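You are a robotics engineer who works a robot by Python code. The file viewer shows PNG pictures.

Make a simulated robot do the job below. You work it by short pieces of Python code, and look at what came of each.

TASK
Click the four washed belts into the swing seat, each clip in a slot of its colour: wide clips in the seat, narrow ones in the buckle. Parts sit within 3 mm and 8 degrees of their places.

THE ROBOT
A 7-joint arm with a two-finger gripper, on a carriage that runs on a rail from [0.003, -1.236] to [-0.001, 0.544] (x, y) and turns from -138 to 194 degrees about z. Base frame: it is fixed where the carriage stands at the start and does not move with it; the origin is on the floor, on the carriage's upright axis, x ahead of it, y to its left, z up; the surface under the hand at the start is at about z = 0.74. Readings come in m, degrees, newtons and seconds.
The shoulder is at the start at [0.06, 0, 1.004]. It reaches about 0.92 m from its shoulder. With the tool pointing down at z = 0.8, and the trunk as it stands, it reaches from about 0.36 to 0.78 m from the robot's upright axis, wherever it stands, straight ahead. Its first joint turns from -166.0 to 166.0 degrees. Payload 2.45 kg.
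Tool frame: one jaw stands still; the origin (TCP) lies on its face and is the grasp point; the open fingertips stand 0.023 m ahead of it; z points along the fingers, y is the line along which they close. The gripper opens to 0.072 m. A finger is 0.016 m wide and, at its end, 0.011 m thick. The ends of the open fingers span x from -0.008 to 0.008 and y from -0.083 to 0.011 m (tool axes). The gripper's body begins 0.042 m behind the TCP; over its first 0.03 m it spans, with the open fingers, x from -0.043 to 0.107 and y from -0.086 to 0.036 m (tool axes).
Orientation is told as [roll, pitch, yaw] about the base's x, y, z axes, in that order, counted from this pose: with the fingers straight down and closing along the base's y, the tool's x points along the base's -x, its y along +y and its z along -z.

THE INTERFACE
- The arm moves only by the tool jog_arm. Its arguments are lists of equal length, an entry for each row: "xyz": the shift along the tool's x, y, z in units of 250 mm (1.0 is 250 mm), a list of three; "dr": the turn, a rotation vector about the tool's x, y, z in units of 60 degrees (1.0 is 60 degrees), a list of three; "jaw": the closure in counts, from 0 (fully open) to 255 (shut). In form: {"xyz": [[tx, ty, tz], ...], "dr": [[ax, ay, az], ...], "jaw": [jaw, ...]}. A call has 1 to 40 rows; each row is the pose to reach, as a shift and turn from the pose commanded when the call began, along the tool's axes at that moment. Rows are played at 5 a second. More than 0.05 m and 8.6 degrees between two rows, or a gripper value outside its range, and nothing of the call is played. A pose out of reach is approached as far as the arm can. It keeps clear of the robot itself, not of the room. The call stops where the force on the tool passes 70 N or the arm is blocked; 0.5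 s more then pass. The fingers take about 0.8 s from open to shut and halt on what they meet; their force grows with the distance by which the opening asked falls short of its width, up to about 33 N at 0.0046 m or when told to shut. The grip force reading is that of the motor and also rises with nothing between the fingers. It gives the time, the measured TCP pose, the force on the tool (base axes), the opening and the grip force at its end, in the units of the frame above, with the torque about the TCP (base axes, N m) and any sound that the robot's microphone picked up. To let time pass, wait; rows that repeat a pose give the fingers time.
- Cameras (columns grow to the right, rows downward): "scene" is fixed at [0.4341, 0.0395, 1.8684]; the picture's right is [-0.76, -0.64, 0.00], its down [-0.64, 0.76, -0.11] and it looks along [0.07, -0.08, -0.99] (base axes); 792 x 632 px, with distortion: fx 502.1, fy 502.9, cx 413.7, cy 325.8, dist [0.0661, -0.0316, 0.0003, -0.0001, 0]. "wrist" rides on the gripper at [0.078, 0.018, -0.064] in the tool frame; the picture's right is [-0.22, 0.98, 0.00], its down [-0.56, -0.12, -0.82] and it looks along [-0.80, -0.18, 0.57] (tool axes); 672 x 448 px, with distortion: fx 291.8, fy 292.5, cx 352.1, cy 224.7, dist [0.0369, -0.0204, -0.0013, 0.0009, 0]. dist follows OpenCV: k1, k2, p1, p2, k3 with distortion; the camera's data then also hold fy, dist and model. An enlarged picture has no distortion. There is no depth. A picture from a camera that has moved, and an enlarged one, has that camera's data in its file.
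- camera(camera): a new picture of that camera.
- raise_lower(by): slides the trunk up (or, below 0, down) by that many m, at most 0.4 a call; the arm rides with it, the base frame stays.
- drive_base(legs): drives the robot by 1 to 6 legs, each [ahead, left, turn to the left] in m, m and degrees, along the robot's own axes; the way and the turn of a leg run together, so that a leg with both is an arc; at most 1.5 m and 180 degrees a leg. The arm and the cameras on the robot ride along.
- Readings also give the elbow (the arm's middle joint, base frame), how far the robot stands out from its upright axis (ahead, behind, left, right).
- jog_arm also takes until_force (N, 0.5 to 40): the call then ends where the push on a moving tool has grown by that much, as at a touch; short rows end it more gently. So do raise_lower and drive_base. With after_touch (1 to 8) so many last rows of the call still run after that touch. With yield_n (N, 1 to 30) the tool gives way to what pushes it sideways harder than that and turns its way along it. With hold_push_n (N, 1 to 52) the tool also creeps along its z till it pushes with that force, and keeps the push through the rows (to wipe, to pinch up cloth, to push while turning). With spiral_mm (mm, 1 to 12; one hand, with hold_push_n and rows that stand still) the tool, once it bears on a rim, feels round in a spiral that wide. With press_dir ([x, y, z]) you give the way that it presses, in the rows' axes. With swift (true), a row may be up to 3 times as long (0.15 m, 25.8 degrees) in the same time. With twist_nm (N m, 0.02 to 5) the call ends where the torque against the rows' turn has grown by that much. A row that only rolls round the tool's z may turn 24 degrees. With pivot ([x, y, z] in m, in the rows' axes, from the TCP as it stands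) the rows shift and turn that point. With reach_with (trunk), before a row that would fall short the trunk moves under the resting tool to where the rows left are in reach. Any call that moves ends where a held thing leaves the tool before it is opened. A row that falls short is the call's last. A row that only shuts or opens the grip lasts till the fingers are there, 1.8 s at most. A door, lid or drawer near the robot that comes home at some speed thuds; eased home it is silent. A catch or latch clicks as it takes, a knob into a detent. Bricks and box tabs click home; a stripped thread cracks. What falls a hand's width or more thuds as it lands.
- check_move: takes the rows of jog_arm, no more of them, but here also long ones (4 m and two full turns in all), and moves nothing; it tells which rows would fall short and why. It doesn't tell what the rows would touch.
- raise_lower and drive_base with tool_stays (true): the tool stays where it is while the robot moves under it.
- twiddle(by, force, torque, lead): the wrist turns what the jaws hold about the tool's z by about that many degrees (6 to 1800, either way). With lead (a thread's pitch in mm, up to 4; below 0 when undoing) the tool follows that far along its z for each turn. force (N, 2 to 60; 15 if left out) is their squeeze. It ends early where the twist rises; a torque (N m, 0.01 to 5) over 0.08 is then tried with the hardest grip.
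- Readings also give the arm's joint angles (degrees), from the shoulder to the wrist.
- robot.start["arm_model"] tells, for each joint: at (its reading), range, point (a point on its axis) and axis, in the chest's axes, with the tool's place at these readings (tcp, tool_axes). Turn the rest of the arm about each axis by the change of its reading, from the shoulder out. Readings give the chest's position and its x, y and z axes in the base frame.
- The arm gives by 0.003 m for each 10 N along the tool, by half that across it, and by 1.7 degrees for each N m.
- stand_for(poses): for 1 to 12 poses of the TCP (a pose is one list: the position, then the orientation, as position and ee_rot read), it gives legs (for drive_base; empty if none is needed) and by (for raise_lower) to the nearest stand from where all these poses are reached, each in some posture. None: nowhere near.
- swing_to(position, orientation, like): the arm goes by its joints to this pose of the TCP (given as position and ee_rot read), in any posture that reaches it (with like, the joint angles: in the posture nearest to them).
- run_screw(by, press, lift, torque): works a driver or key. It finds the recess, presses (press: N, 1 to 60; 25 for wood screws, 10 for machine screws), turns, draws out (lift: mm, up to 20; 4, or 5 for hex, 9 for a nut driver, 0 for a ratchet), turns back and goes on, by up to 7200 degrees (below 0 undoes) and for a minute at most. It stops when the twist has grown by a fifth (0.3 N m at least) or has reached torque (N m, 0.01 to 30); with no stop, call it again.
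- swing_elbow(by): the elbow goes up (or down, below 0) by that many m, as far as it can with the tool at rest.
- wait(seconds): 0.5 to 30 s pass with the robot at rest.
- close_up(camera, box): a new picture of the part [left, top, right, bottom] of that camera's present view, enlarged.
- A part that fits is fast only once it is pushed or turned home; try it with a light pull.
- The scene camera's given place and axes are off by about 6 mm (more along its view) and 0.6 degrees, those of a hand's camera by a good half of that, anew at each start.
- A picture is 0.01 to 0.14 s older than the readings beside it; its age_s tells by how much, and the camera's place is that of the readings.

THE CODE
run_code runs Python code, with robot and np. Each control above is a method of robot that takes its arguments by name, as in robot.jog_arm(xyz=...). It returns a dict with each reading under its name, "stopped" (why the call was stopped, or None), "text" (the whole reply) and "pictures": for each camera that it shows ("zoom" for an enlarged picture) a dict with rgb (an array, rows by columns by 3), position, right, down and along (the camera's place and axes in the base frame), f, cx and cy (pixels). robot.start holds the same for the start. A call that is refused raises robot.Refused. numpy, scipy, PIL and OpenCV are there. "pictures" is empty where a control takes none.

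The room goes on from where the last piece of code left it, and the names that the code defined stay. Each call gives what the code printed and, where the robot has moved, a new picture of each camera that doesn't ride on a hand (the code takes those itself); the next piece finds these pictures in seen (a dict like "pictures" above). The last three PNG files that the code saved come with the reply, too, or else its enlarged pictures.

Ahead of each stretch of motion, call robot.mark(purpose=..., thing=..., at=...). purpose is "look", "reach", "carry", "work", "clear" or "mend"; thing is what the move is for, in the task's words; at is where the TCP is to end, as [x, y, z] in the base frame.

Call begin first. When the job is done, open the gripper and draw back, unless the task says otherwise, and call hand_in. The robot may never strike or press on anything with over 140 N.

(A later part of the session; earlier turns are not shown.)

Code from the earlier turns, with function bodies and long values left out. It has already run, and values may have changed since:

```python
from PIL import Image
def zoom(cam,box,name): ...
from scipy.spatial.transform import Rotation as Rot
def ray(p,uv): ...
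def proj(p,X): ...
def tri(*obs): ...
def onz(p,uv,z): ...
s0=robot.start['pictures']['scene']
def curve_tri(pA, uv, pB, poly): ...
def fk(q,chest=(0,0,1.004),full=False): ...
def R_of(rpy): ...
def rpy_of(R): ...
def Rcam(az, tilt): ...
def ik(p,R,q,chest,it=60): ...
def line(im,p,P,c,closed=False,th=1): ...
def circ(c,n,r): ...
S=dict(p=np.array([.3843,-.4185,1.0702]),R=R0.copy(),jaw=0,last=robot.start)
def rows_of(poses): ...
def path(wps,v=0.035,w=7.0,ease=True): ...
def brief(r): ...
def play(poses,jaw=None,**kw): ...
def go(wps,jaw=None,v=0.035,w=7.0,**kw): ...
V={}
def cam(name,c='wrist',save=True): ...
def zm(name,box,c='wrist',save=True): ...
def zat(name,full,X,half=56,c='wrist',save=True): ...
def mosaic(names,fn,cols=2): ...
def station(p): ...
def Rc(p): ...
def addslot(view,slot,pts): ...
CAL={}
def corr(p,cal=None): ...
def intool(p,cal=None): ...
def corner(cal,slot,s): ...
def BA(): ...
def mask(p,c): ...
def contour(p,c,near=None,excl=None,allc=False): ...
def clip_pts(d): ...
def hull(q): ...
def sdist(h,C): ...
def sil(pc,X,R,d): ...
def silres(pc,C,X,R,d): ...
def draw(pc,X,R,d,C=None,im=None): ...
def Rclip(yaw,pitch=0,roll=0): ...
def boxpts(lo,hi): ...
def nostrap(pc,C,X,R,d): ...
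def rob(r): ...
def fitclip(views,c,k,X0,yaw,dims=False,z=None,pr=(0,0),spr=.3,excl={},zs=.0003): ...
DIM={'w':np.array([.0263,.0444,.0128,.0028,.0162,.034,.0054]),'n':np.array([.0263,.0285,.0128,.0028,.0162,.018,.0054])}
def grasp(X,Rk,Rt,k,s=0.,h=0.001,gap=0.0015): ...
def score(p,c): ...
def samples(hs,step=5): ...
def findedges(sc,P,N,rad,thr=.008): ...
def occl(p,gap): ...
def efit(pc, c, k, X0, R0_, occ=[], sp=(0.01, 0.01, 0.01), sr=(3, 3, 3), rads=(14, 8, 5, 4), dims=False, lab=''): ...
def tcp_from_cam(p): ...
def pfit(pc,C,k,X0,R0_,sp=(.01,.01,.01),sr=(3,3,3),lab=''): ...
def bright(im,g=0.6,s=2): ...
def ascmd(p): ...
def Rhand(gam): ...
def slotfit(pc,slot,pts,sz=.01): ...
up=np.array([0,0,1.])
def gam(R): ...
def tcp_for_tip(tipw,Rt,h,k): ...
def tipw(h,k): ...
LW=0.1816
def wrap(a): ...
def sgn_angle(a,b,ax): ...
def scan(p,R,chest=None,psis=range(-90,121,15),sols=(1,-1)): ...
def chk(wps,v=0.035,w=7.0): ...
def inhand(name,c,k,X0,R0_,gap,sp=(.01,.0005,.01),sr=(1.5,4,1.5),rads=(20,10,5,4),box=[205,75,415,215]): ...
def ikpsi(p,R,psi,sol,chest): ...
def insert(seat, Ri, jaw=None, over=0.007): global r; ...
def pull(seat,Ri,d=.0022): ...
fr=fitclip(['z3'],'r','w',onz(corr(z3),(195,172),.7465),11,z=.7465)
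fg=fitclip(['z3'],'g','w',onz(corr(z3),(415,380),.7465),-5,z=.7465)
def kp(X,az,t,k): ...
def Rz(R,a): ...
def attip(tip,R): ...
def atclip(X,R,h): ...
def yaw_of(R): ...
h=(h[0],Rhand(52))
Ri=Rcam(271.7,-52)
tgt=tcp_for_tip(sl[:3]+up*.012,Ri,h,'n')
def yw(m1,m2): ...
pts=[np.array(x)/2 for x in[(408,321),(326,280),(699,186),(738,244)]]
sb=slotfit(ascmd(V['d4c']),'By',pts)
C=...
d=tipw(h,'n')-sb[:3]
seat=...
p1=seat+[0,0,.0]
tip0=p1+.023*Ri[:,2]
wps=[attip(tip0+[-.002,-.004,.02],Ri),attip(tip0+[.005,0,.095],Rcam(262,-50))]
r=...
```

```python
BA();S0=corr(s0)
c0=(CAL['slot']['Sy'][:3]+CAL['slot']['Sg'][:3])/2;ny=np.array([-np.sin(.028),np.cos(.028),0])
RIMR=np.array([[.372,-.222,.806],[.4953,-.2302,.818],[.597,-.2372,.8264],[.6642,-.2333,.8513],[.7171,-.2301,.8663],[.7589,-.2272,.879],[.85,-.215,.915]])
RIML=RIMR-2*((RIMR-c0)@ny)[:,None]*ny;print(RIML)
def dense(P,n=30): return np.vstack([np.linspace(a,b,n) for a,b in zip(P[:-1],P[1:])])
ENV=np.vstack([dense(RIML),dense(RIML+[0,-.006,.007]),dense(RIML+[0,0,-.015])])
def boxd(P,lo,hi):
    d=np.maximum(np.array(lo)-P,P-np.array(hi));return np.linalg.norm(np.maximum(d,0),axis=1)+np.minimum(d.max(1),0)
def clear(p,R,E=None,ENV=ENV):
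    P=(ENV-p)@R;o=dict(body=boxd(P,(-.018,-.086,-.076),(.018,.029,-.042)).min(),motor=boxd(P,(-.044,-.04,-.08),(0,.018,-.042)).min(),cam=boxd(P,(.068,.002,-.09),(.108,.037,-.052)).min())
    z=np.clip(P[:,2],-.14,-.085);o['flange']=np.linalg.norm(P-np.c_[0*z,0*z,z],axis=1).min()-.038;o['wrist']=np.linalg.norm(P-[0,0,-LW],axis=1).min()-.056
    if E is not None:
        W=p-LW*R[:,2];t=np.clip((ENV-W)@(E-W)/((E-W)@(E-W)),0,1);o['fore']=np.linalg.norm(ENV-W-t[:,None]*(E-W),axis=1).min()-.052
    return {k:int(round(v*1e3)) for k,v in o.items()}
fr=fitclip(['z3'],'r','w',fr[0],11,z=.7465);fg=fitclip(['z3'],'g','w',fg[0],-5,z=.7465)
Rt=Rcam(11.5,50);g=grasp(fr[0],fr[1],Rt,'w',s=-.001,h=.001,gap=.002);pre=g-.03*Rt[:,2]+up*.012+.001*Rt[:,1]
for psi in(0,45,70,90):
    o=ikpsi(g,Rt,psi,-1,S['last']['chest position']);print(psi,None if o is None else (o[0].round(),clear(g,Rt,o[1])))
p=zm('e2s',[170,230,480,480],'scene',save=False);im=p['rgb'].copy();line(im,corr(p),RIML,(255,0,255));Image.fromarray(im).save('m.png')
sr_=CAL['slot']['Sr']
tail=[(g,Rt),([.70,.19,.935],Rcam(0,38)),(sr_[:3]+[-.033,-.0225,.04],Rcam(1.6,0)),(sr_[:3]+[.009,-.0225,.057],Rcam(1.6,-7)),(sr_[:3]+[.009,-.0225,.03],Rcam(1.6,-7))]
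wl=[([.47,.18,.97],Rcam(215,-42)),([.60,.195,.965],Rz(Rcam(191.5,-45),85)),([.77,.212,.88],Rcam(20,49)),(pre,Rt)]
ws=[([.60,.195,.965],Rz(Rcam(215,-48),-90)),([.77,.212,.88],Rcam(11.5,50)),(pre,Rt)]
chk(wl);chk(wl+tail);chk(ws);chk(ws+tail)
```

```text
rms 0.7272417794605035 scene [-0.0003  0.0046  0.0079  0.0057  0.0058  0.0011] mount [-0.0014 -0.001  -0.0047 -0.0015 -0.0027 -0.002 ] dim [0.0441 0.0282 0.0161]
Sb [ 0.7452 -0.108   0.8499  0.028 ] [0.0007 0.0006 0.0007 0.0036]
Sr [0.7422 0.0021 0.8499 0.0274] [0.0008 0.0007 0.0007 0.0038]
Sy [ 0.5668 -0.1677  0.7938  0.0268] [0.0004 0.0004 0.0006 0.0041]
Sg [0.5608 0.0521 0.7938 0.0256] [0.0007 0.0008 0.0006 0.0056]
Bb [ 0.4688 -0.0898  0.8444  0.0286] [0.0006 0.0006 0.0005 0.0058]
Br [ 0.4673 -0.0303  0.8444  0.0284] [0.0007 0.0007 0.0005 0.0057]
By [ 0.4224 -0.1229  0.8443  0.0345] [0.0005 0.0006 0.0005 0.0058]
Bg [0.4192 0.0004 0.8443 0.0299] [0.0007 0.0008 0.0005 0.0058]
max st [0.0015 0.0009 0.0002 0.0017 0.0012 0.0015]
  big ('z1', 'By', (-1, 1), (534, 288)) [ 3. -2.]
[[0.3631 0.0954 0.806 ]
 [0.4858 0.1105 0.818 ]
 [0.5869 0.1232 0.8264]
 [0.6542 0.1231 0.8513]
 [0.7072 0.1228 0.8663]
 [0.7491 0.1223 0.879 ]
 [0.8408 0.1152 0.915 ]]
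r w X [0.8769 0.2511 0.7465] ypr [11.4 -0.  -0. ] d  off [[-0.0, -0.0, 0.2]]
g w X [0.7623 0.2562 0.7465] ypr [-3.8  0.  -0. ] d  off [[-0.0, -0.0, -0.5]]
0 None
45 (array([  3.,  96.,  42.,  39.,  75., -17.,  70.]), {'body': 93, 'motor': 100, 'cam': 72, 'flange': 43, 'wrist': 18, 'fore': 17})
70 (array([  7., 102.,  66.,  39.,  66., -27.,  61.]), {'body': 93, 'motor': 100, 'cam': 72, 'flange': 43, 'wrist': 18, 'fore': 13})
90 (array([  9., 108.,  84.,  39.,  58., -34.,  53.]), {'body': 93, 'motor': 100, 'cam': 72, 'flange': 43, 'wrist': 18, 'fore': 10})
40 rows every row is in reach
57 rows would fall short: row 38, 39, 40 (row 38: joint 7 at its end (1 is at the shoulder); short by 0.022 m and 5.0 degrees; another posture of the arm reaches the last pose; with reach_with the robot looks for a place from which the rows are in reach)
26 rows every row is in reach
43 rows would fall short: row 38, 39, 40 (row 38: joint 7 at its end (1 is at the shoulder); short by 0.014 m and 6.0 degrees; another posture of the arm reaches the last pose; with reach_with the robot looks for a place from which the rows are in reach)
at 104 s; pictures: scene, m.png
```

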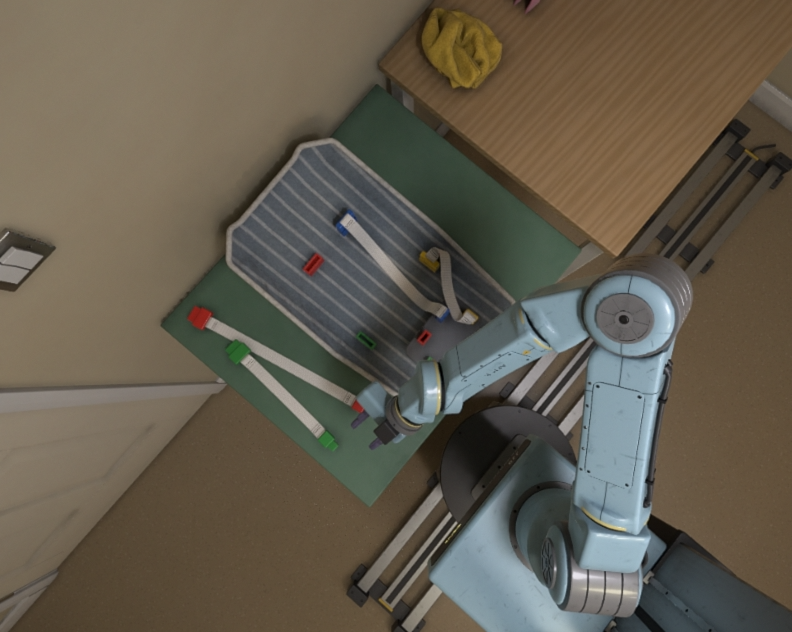

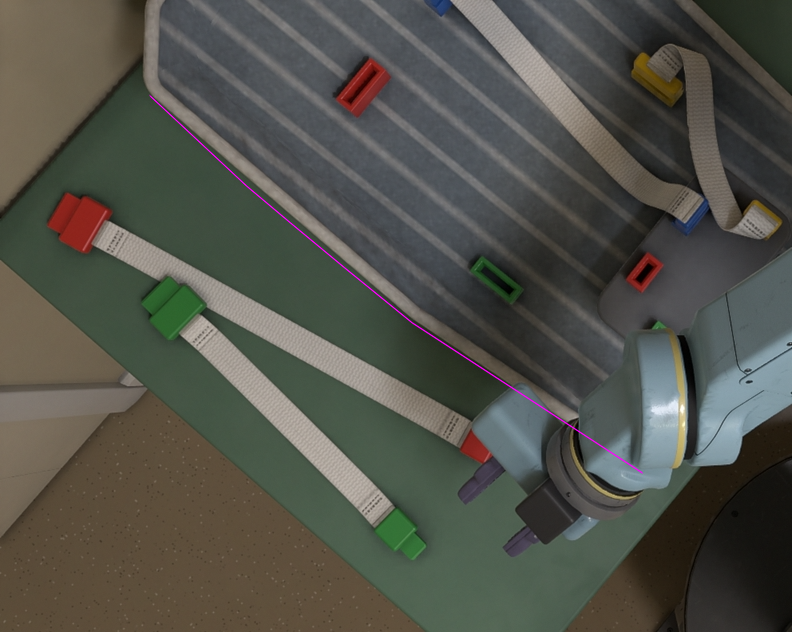

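```python
Rt=Rcam(10,47);g=grasp(fr[0],fr[1],Rt,'w',s=-.001,h=.001,gap=.002);pre=g-.03*Rt[:,2]+up*.012+.001*Rt[:,1]
ch=S['last']['chest position'];q0=np.array(S['last']['joint angles'])
mid=np.array([.79,.222,.90])
q1,E=ikpsi(mid,Rt,50,-1,ch);print(q1,E,clear(g,Rt,ikpsi(g,Rt,60,-1,ch)[1]))
for s in np.linspace(0,1,11):
    pp,RR,pts,axs=fk(q0+(q1-q0)*s,np.array(ch),True);print(round(s,1),pp.round(3),(pp+RR@[.107,.018,-.06]).round(3),clear(pp,RR,pts[3]))
```

```text
[ 16.054   75.4322  51.6752  78.5014  65.7202 -37.9905  94.6137] [0.4504 0.006  1.1842] {'body': 93, 'motor': 100, 'cam': 74, 'flange': 47, 'wrist': 24, 'fore': 23}
0.0 [0.408 0.17  0.964] [0.374 0.059 0.92 ] {'body': 151, 'motor': 172, 'cam': 103, 'flange': 163, 'wrist': 215, 'fore': 219}
0.1 [0.458 0.174 0.953] [0.383 0.081 0.921] {'body': 122, 'motor': 148, 'cam': 96, 'flange': 150, 'wrist': 204, 'fore': 208}
0.2 [0.507 0.177 0.944] [0.4   0.117 0.928] {'body': 100, 'motor': 128, 'cam': 99, 'flange': 139, 'wrist': 194, 'fore': 198}
0.3 [0.553 0.181 0.936] [0.431 0.161 0.941] {'body': 82, 'motor': 112, 'cam': 118, 'flange': 129, 'wrist': 184, 'fore': 188}
0.4 [0.597 0.186 0.929] [0.478 0.206 0.957] {'body': 67, 'motor': 93, 'cam': 143, 'flange': 118, 'wrist': 174, 'fore': 178}
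0.5 [0.638 0.191 0.923] [0.539 0.244 0.975] {'body': 55, 'motor': 71, 'cam': 158, 'flange': 103, 'wrist': 163, 'fore': 167}
0.6 [0.675 0.196 0.917] [0.608 0.268 0.993] {'body': 52, 'motor': 56, 'cam': 165, 'flange': 91, 'wrist': 148, 'fore': 152}
0.7 [0.71  0.202 0.912] [0.678 0.275 1.008] {'body': 77, 'motor': 55, 'cam': 168, 'flange': 84, 'wrist': 135, 'fore': 139}
0.8 [0.74  0.208 0.908] [0.742 0.265 1.018] {'body': 76, 'motor': 56, 'cam': 154, 'flange': 80, 'wrist': 127, 'fore': 131}
0.9 [0.767 0.215 0.904] [0.791 0.241 1.022] {'body': 70, 'motor': 58, 'cam': 130, 'flange': 79, 'wrist': 123, 'fore': 127}
1.0 [0.79  0.222 0.9  ] [0.822 0.209 1.019] {'body': 73, 'motor': 74, 'cam': 105, 'flange': 83, 'wrist': 122, 'fore': 126}
at 104 s; pictures: none, as the robot has not moved
```

```python
def swing(p,R,q):
    r=robot.swing_to(position=[float(x) for x in p],orientation=[float(x) for x in rpy_of(R)],like=[float(x) for x in q]);brief(r);S['last']=r
    print('  off',(np.array(r['position'])-p)*1e3,Rot.from_matrix(R_of(r['ee_rot'])@R.T).as_rotvec(degrees=True),r['chest position'])
    if r['stopped'] or np.linalg.norm(np.array(r['position'])-p)>.005: S['p']=np.array(r['position']);S['R']=R_of(r['ee_rot'])
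    else: S['p']=np.array(p,float);S['R']=R
    return r
r=swing(mid,Rt,q1)
tail[0]=(g,Rt)
chk([(pre,Rt)]+tail)
if not r['stopped'] and chk([(pre,Rt),(g,Rt)],v=.025):
    r=go([(pre,Rt)],v=.025,jaw=57);print(r['elbow'])
    e3=cam('e3');zat('e3c',ascmd(e3),fr[0]+[.006,0,0],105,save=False);Image.fromarray(bright(V['e3c']['rgb'],.7,2)).save('m.png')
```

```text
t 111.2 pos [0.7892, 0.2221, 0.8998] rot [-0.2, 46.8, -170.1] F [-0.6, -0.3, 0.0] M [-0.02, -0.03, 0.01] gap 0.038 0.3 q [15.4, 74.4, 49.8, 78.9, 65.5, -36.6, 96.0] stop None
  off [-0.8  0.1 -0.2] [0.1    0.2206 0.046 ] [0.0002, 0.0886, 1.105]
23 rows every row is in reach
8 rows every row is in reach
t 113.1 pos [0.8411, 0.2202, 0.7945] rot [-0.2, 46.8, -170.1] F [-0.3, 0.3, 0.4] M [-0.02, -0.02, -0.01] gap 0.0559 0.1 q [7.6, 88.6, 44.1, 54.2, 69.4, -24.8, 81.8] stop None
  > joints allow a turn about the tool's z of: [120.0, -360.0]
  off mm [-1.   0.8 -1.2] deg [0.1  0.22 0.05]
[0.4681, 0.0593, 1.0858]
at 113 s; pictures: scene, e3.png, m.png
```

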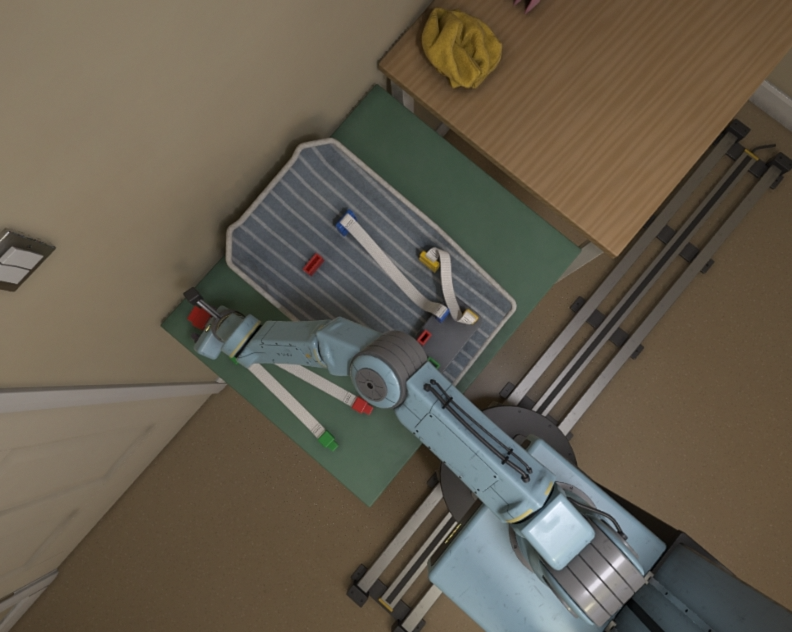

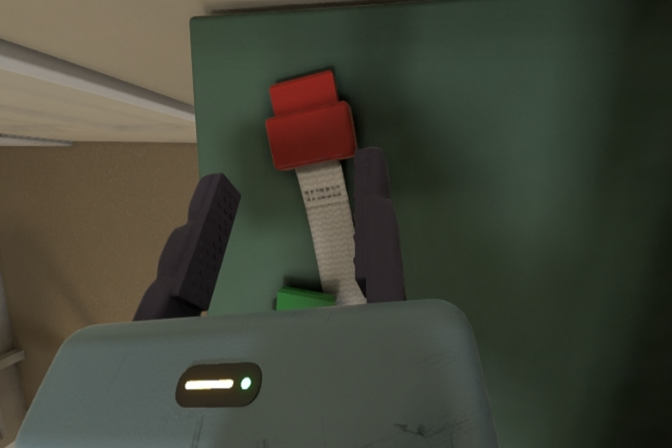

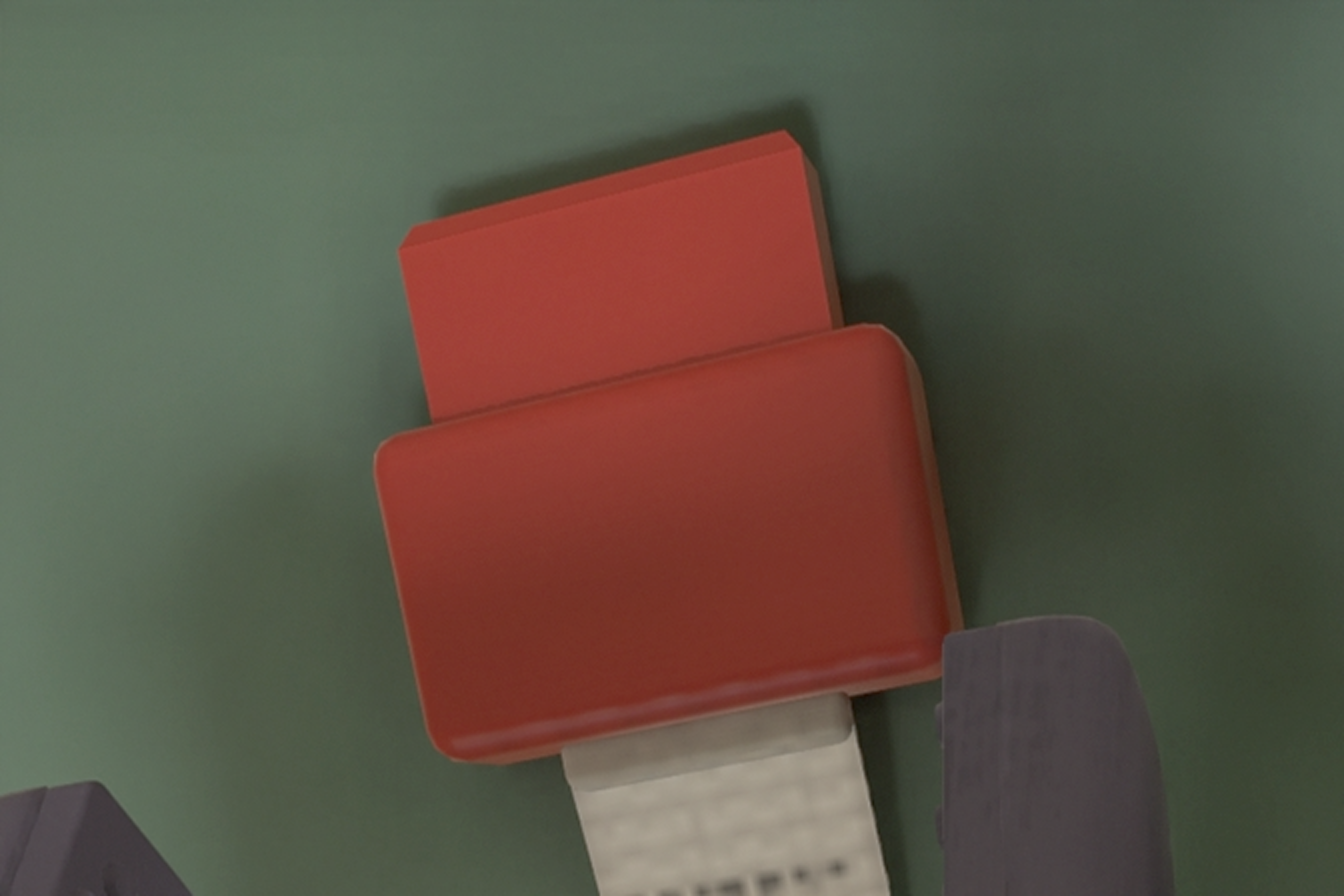

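```python
C=np.array([(375,480),(400,605),(425,730),(450,758),(495,765),(545,756),(880,690),(930,680),(961,615),(942,500),(922,380),(400,432),(860,323),(400,265),(430,410),(821,190),(843,315),(430,220),(600,176),(770,133)])/2
e=pfit(ascmd(V['e3c']),C,'w',fr[0],fr[1],sr=(.3,.3,3));print(yaw_of(e[1]))
Rt=Rcam(11,47);g=grasp(e[0],e[1],Rt,'w',s=0,h=-.0002,gap=.0013);print(g,clear(g,Rt,np.array([.466,.06,1.06])))
r=go([(g,Rt)],v=.01,until_force=4)
if not r['stopped']:
    r=play([(S['p'],S['R'])],jaw=105)
e4=cam('e4');zm('e4c',[195,80,405,220],save=False);mosaic([bright(V['e4c']['rgb'],.7,1),bright(V['a3c']['rgb'],.7,1)],'m.png')
```

```text
X [0.8735 0.2503 0.7481] drot [-0.   0.1  0.1] sd [0.08 0.12 0.33 0.29 0.28 0.19] res [-0.6 -0.3  0.  -0.3  0.7  0.6  0.7  0.7 -0.3 -0.1  0.1  1.2  1.5 -0.2
 -0.6 -0.7 -0.5 -0.   0.  -0.4]
11.517191544673883
[0.8615 0.2241 0.7636] {'body': 92, 'motor': 99, 'cam': 74, 'flange': 45, 'wrist': 21, 'fore': 21}
t 115.1 pos [0.861, 0.2235, 0.7611] rot [-0.1, 46.7, -169.0] F [0.0, 0.1, -0.2] M [-0.02, -0.01, 0.02] gap 0.0559 0.1 q [3.3, 95.8, 45.1, 38.8, 86.4, -20.6, 58.8] stop None
  > joints allow a turn about the tool's z of: [110.0, -230.0]
  off mm [-0.5 -0.6 -2.5] deg [0.01 0.31 0.07]
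t 115.8 pos [0.861, 0.2239, 0.7613] rot [-0.2, 46.9, -168.9] F [0.0, 0.2, 0.3] M [0.01, -0.04, 0.02] gap 0.0437 16.3 q [3.3, 95.7, 45.1, 38.9, 86.3, -20.6, 58.8] stop None
  > mean force: [-0.14, 0.44, 0.06]
  > joints allow a turn about the tool's z of: [110.0, -230.0]
  off mm [-0.5 -0.2 -2.3] deg [0.11 0.12 0.25]
at 116 s; pictures: scene, e4.png, m.png
```

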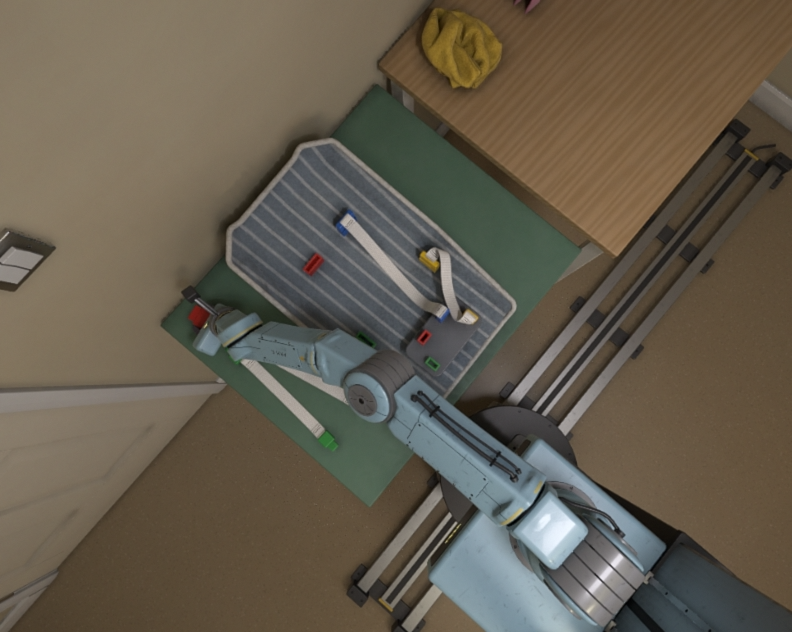

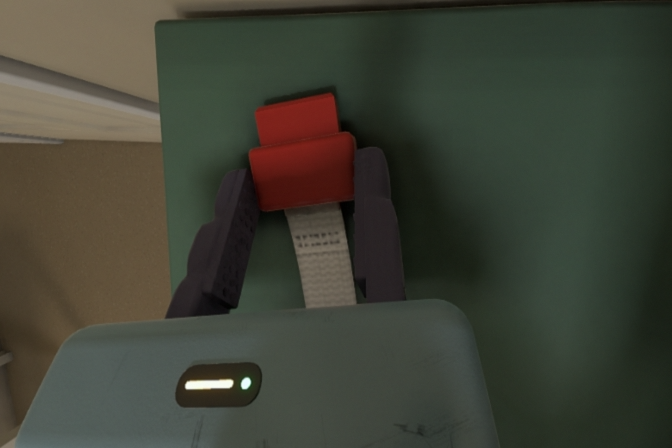

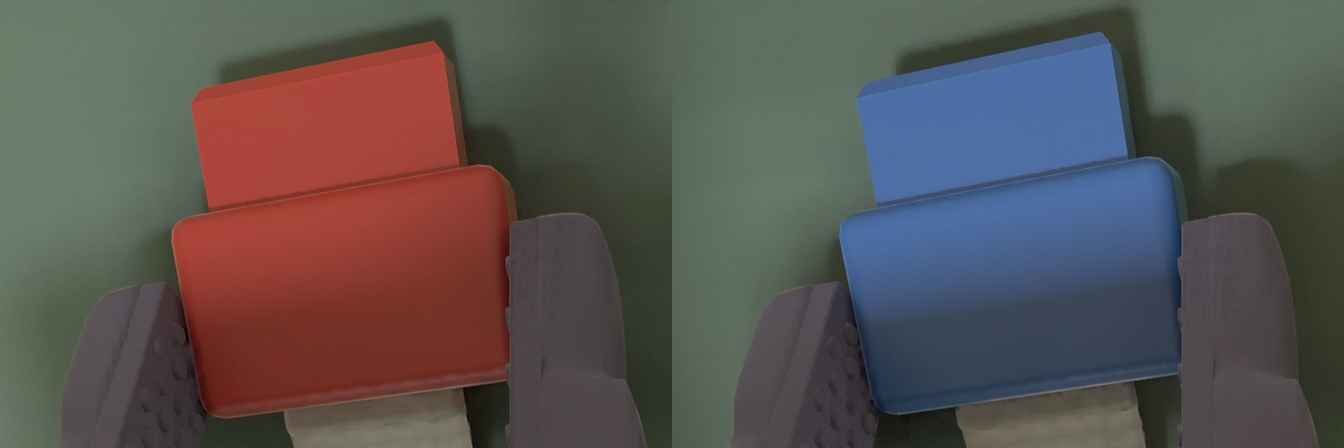

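```python
C=[(173,245),(180,285),(509,192),(516,217),(230,417),(270,411),(485,384),(190,216),(480,164),(193,112),(209,205),(456,72),(467,155),(208,86),(315,65),(425,42)]
h=pfit(intool(V['e4c']),C,'w',np.array([0,-.0215,.022]),Rhand(43),sr=(1,1,1));h=(h[0],Rhand(43))
Rv=Rcam(1.6,0);ex=Rv[:,0];sl=CAL['slot']['Sr']
pp_=tcp_for_tip(sl[:3]-ex*(.008+.007)-up*.005,Rv,h,'w');print(pp_)
wps=[atclip([.872,.222,.757],Rcam(0,46),h),atclip([.835,.205,.81],Rcam(-3,44),h),atclip([.735,.18,.915],Rcam(-2,38),h),atclip([.70,.11,.93],Rcam(0,24),h),atclip([.70,.02,.90],Rcam(1.6,6),h),(pp_,Rv)]
cl=[clear(p,R) for p,R in path(wps,v=.01,w=2)];print({k:min(c[k] for c in cl) for k in cl[0]})
print('clip-rim',min(np.linalg.norm(ENV-(p+R@h[0]),axis=1).min() for p,R in path(wps,v=.01,w=2)))
if min(min(c.values()) for c in cl)>15 and chk(wps,v=.028,w=5):
    robot.mark(purpose='carry',thing='red belt, wide clip',at=list(pp_))
    r=go(wps,v=.028,w=5)
    e5=cam('e5');zm('e5c',[180,0,450,180],save=False);Image.fromarray(bright(V['e5c']['rgb'],.7,2)).save('m.png')
```

```text
X [-0.0002 -0.0213  0.0228] drot [-0.7  0.7 -0.6] sd [0.24 0.1  0.28 0.73 0.63 0.19] res [-0.7 -0.7 -3.3 -0.1  1.3  0.5  1.6  1.3  2.5 -0.3 -0.5  0.5  0.2  0.6
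 -0.4 -0. ]
[ 0.7081 -0.0201  0.8892]
{'body': 29, 'motor': 39, 'cam': 30, 'flange': 28, 'wrist': 21}
clip-rim 0.05570512761440129
20 rows every row is in reach
t 120.3 pos [0.7079, -0.0188, 0.8872] rot [0.1, 0.1, -178.6] F [0.2, 0.5, -0.1] M [0.02, 0.0, -0.05] gap 0.0437 15.1 q [31.1, 74.1, 50.8, 65.2, 145.1, -75.6, 40.0] stop None
  > joints allow a turn about the tool's z of: [140.0, -240.0]
  off mm [-0.2  1.3 -2. ] deg [-0.1 -0.1 -0.2]
at 120 s; pictures: scene, e5.png, m.png
```

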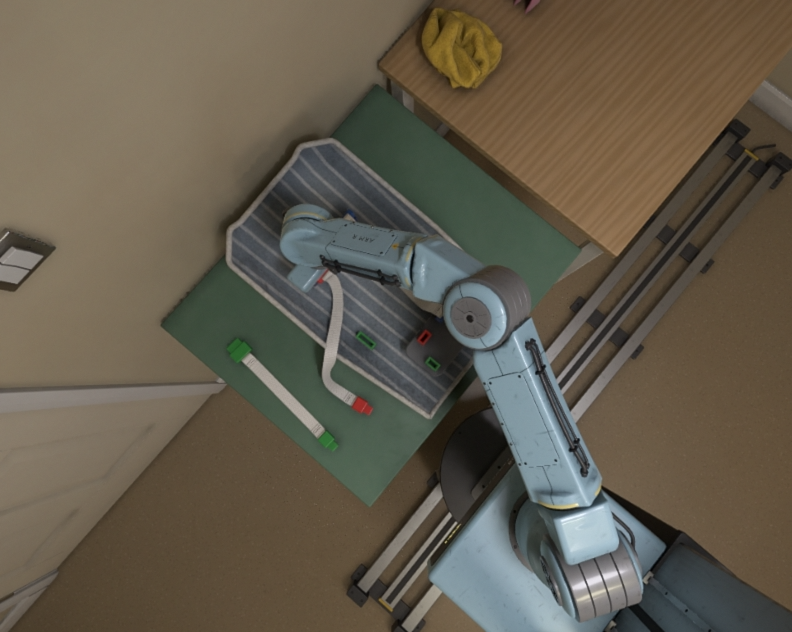

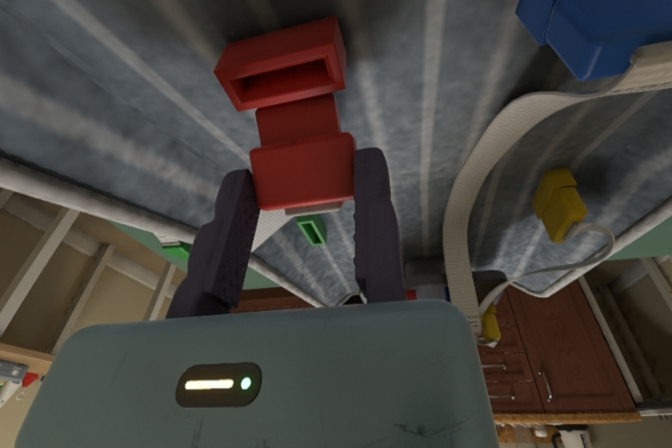

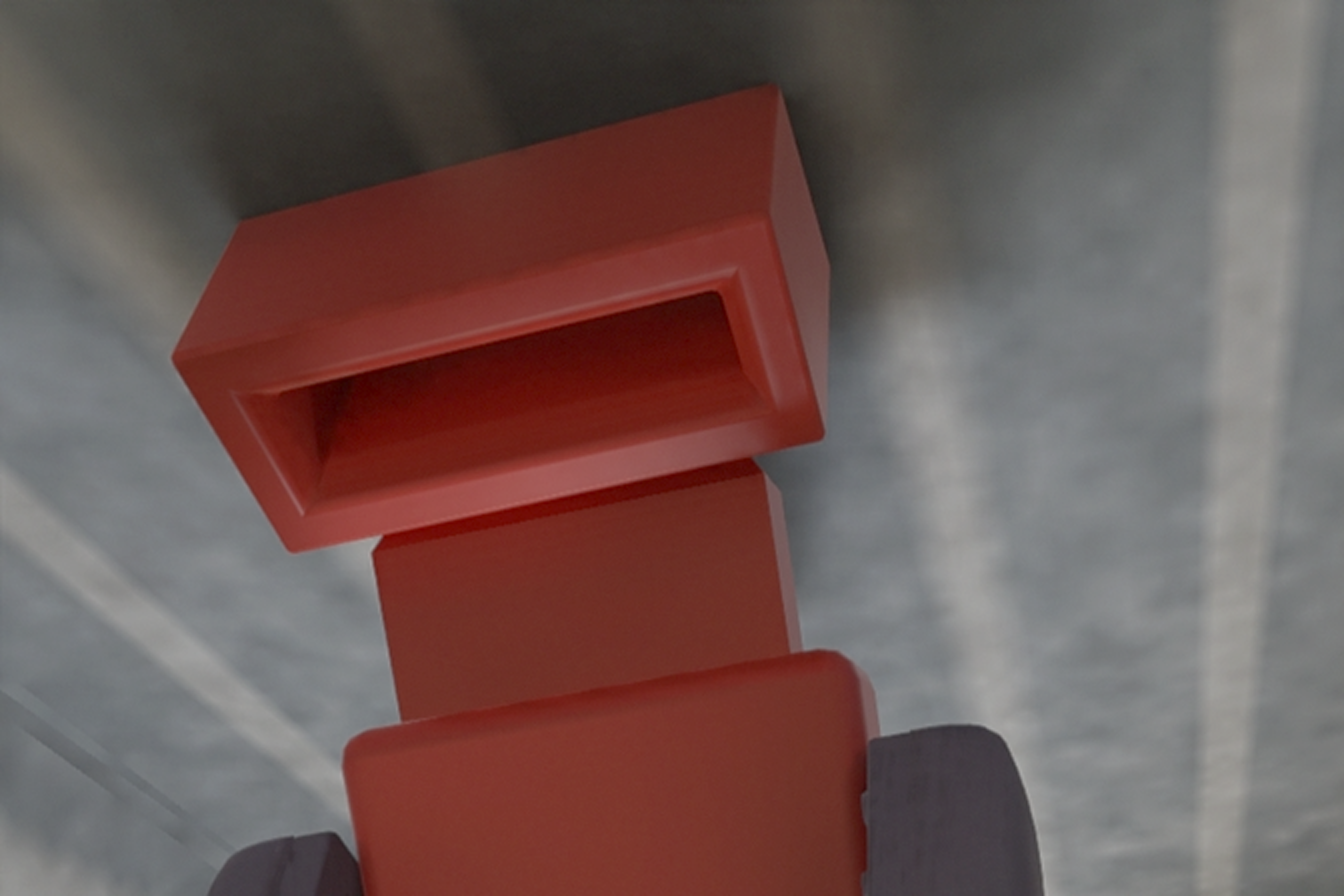

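```python
pts=[np.array(x)/2 for x in[(171,359),(769,211),(827,440),(290,555)]]
sb=slotfit(ascmd(V['e5c']),'Sr',pts);addslot('e5c','Sr',pts)
s5=slotfit(ascmd(V['a5c']),'Sb',[(162,275),(421,224),(442,307),(206,351)]);ref=V['a5c']['tR'].T@(s5[:3]-V['a5c']['tp']);print('ref',ref)
C6=np.array([(401,530),(389,640),(379,745),(410,797),(460,825),(500,822),(880,775),(430,491),(895,409),(930,425),(483,375),(475,470),(881,335),(886,400),(510,353),(680,318),(845,286)])/2
hh=pfit(intool(V['a6c']),C6,'w',np.array([-.007,-.0215,.024]),Rhand(11),sr=(1,15,1));hh=(hh[0],Rhand(11))
end=sb[:3]-Rv@np.array([ref[0]-.0036-.0006,-.0213,ref[2]]);print(end-S['p'])
Ri=Rcam(1.6,-7);tgt=tcp_for_tip(sb[:3]+up*.004-ex*.001,Ri,hh,'w');print(tgt)
if chk([(end,Rv),(end-ex*.002+up*.016,Rv),(tgt,Ri),(tgt-up*.028,Ri)],v=.008,w=3):
    robot.mark(purpose='work',thing='red belt, wide clip',at=list(end))
    r=go([(end,Rv)],v=0.003,until_force=12)
    if not r['stopped']:
        robot.mark(purpose='carry',thing='red belt, wide clip',at=list(tgt))
        r=go([(end-ex*.002+up*.016,Rv),(tgt,Ri)],v=0.008,w=3)
    e6=cam('e6',save=False);zm('e6c',[190,70,430,230],save=False);Image.fromarray(bright(V['e6c']['rgb'],.6,2)).save('m.png')
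```

```text
Sr [0.7395 0.0009 0.8518 0.0292] res [-0.4 -0.1 -0.   0.4  0.1 -0.2  0.3 -0.1]
Sb [ 0.7451 -0.1092  0.8493  0.0183] res [ 0.2  0.4 -0.2 -1.8 -0.5  1.3  0.5  0.4]
ref [ 0.0128 -0.0199  0.0419]
 X [-0.0063 -0.0213  0.0236] drot [ 0.  -0.1 -0.2] sd [0.27 0.18 0.27 0.51 0.44 0.34] res [ 0.   0.1 -0.5  0.1 -1.  -0.1  1.9  0.8  1.   0.1  0.  -0.1 -0.9  0.1
 -1.2  0.1  0.4]
[ 0.0234 -0.0005  0.0045]
[ 0.7462 -0.0202  0.9078]
13 rows every row is in reach
t 122.8 pos [0.7291, -0.0192, 0.8938] rot [0.2, -0.5, -178.3] F [-3.8, 0.4, 0.4] M [-0.02, 0.21, 0.1] gap 0.0437 14.9 q [28.2, 76.2, 51.2, 56.6, 148.1, -80.7, 37.6] stop None
  > joints allow a turn about the tool's z of: [140.0, -230.0]
  off mm [-2.3  1.4  0.1] deg [-0.21  0.49  0.1 ]
t 125.2 pos [0.7466, -0.0213, 0.9084] rot [0.1, -7.0, -178.5] F [-0.6, -0.9, -0.2] M [-0.01, 0.0, -0.02] gap 0.0437 15.2 q [22.6, 82.6, 59.2, 37.1, 152.5, -102.9, 39.7] stop None
  > joints allow a turn about the tool's z of: [130.0, -230.0]
  off mm [ 0.4 -1.1  0.6] deg [-0.1  -0.   -0.09]
at 125 s; pictures: scene, m.png
```

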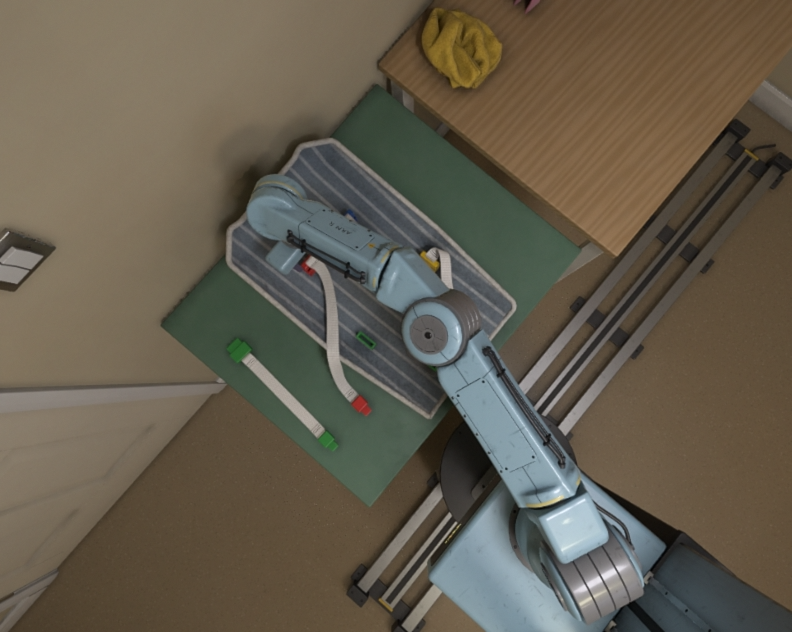

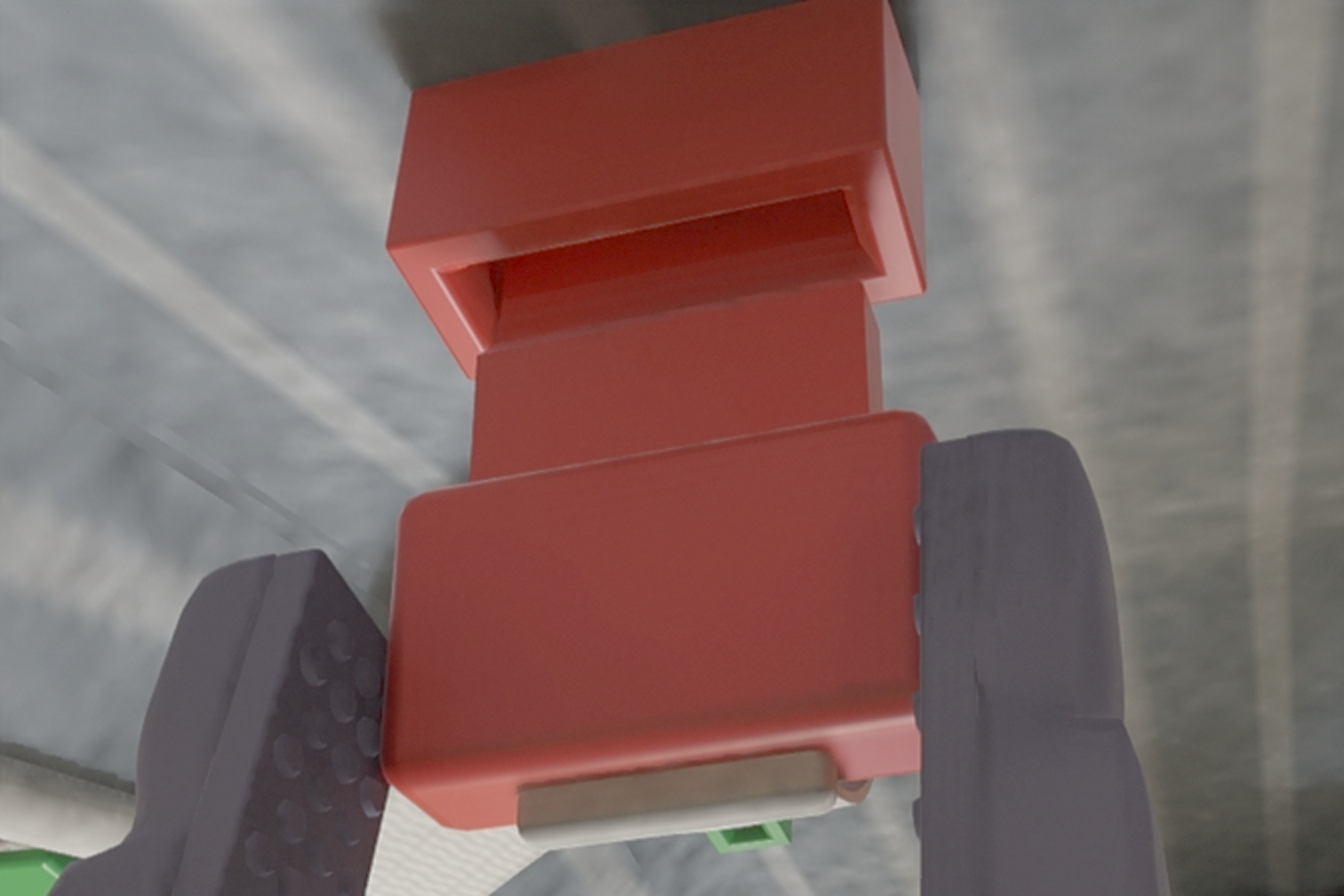

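```python
C=np.array([(398,530),(390,640),(382,760),(415,804),(465,830),(505,826),(880,777),(430,491),(895,410),(928,424),(477,370),(469,470),(879,335),(884,400),(505,349),(680,313),(845,281)])/2
h=pfit(intool(V['e6c']),C,'w',hh[0],hh[1],sp=(.01,.0005,.01),sr=(1,15,1));print(gam(h[1]))
pts=[np.array(x)/2 for x in[(385,248),(886,146),(928,292)]]+[None]
sb=slotfit(ascmd(V['e6c']),'Sr',pts)
d=tipw(h,'w')-sb[:3];print('tip - slot',d*1e3)
if np.linalg.norm(d[:2])<.005 and gam(h[1])<15:
    Ri=Rcam(1.6,-8)
    seat=tcp_for_tip(sb[:3]-up*.0162+ex*.0009,Ri,h,'w')
    if chk([(seat+up*.0195,Ri),(seat-up*.007,Ri)],v=.004):
        robot.mark(purpose='work',thing='red belt, wide clip',at=list(seat))
        ok=insert(seat,Ri,jaw=135);print(ok)
        if ok and not r['stopped']: r=pull(seat+ex*.001,Ri,.0032)
        zm('e7c',[190,70,430,230],save=False);Image.fromarray(bright(V['e7c']['rgb'],.7,1)).save('m.png')
        zm('e7s',[300,340,432,445],'scene')
```

```text
X [-0.0064 -0.0212  0.0234] drot [ 0.4 -1.8  0.3] sd [0.25 0.17 0.25 0.54 0.46 0.33] res [ 0.2 -0.3 -0.8 -0.1 -0.5  0.2  1.5  1.4  0.8 -0.2 -0.1  0.9 -0.5  0.2
 -1.2 -0.   0.1]
12.82584621073518
Sr [0.7395 0.0027 0.8491 0.0274] res [ 0.3  0.   0.  -1.1 -0.3  1.1]
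tip - slot [-0.074  -1.7344  7.0699]
10 rows every row is in reach
t 127.4 pos [0.7478, -0.019, 0.8905] rot [-0.1, -7.9, -178.3] F [0.1, -0.6, -0.4] M [0.06, 0.01, 0.03] gap 0.0437 15.2 q [21.7, 86.2, 64.3, 33.3, 148.3, -105.8, 40.1] stop None
  > joints allow a turn about the tool's z of: [130.0, -220.0]
  off mm [-0.3 -0.6  0.1] deg [ 0.1  -0.1   0.09]
t 129.6 pos [0.7488, -0.0181, 0.8856] rot [-0.2, -8.0, -178.3] F [1.4, 0.2, 17.5] M [0.17, 0.23, 0.01] gap 0.0436 31.8 q [21.1, 87.0, 64.3, 31.8, 148.4, -105.9, 39.4] stop None
  > joints allow a turn about the tool's z of: [140.0, -220.0]
  off mm [0.7 0.3 8.2] deg [0.2  0.01 0.07]
  resync
False
at 130 s; pictures: scene, m.png, e7s.png
```

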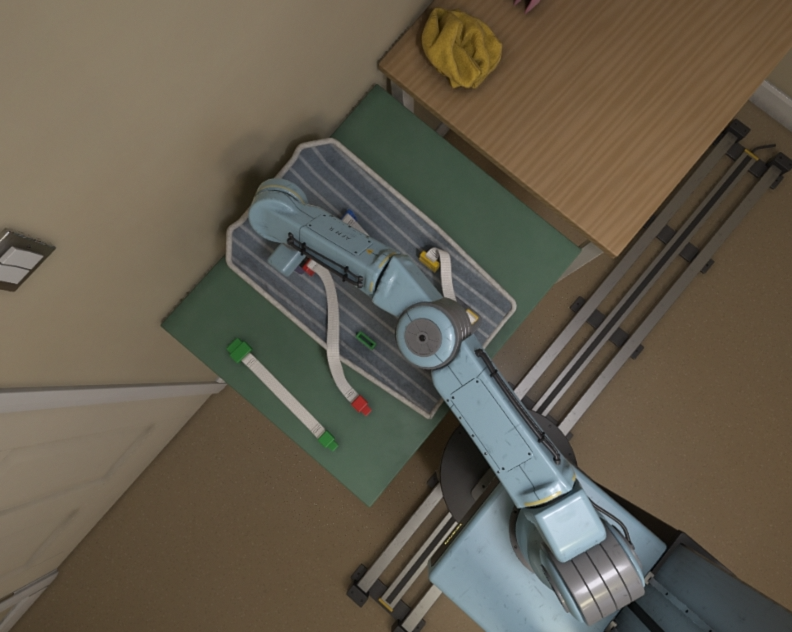

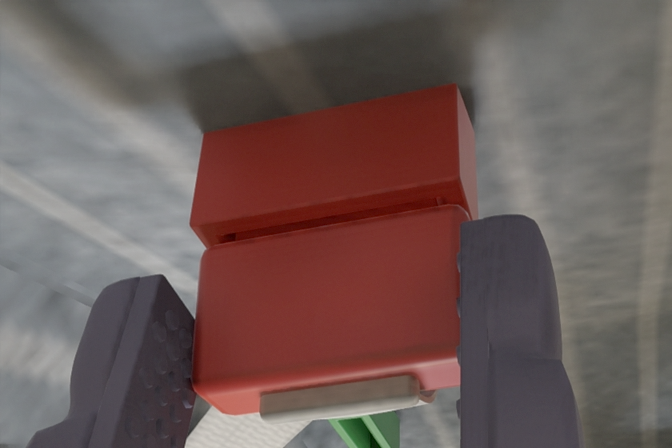

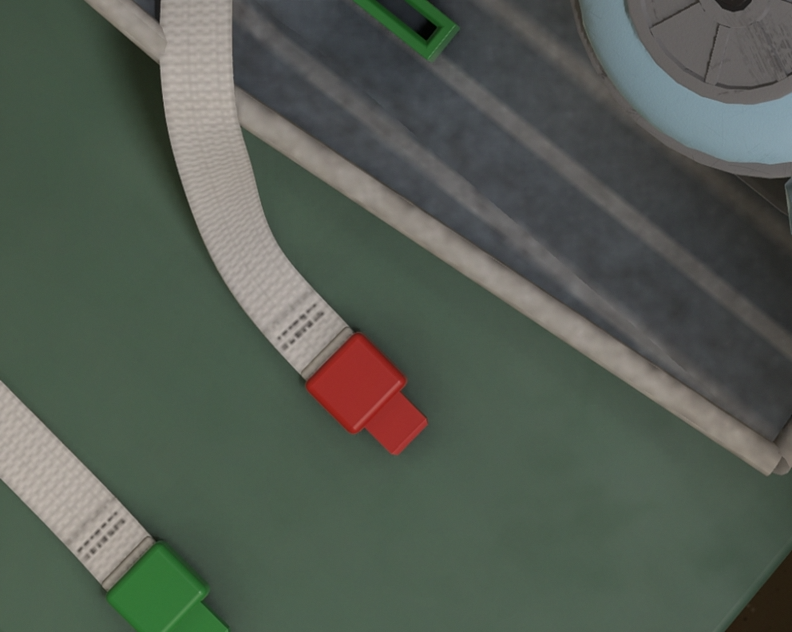

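```python
r=play([(seat-up*x,Ri) for x in(.008,.009,.010,.0108)],until_force=14)
if not r['stopped']:S['p']=seat-up*.0108;S['R']=Ri
if 'snap' in r['text'] and not r['stopped']: r=pull(seat+ex*.001,Ri,.0032)
zm('e8c',[190,70,430,230],save=False);Image.fromarray(bright(V['e8c']['rgb'],.7,1)).save('m.png')
```

```text
t 130.6 pos [0.749, -0.018, 0.8853] rot [-0.5, -8.0, -178.3] F [0.5, -0.3, 22.3] M [0.24, 0.29, -0.03] gap 0.0436 31.6 q [21.0, 87.1, 64.4, 31.3, 148.5, -106.0, 39.1] stop None
  > joints allow a turn about the tool's z of: [140.0, -220.0]
  off mm [ 0.9  0.4 11.7] deg [0.49 0.01 0.03]
  resync
at 131 s; pictures: scene, m.png
```

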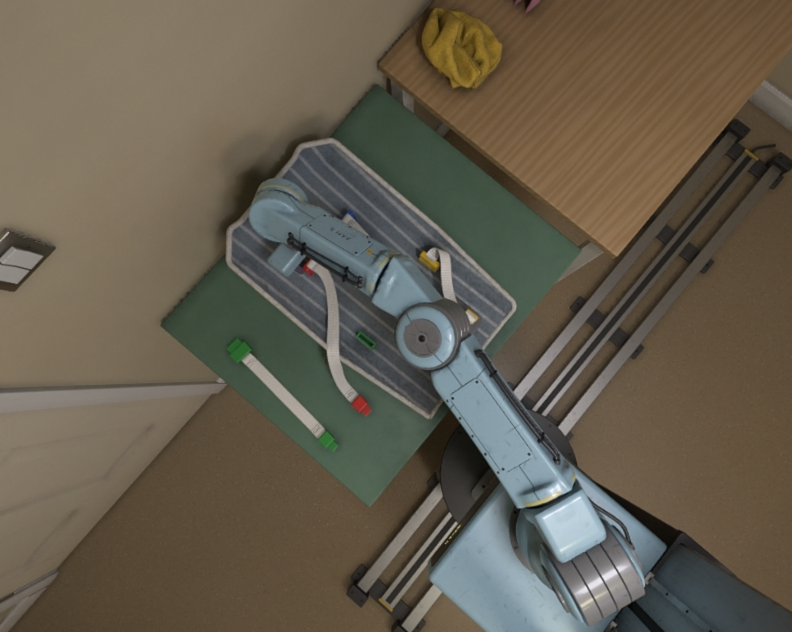

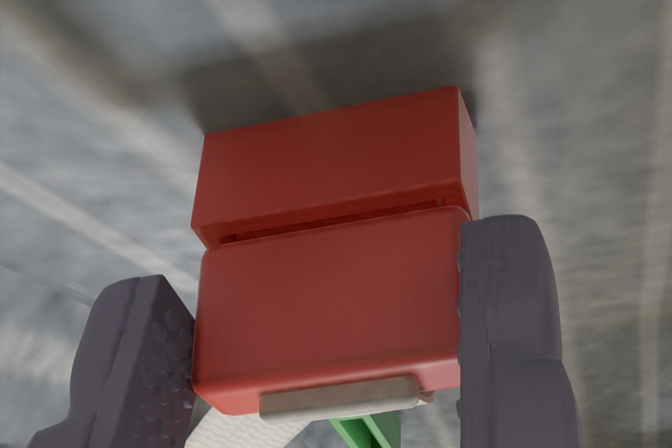

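```python
zm('e9c',[240,90,390,190],save=False)
mosaic([bright(V['e8c']['rgb'],.6,2)[100:880,300:1020],bright(V['a7c']['rgb'],.6,2)[100:880,300:1020]],'m.png')
Image.fromarray(bright(V['e9c']['rgb'],.6,2)).save('e9c.png')
zat('e9s',S0,CAL['slot']['Sr'][:3],50,'scene')
```

```text
at 131 s; pictures: m.png, e9c.png, e9s.png
```

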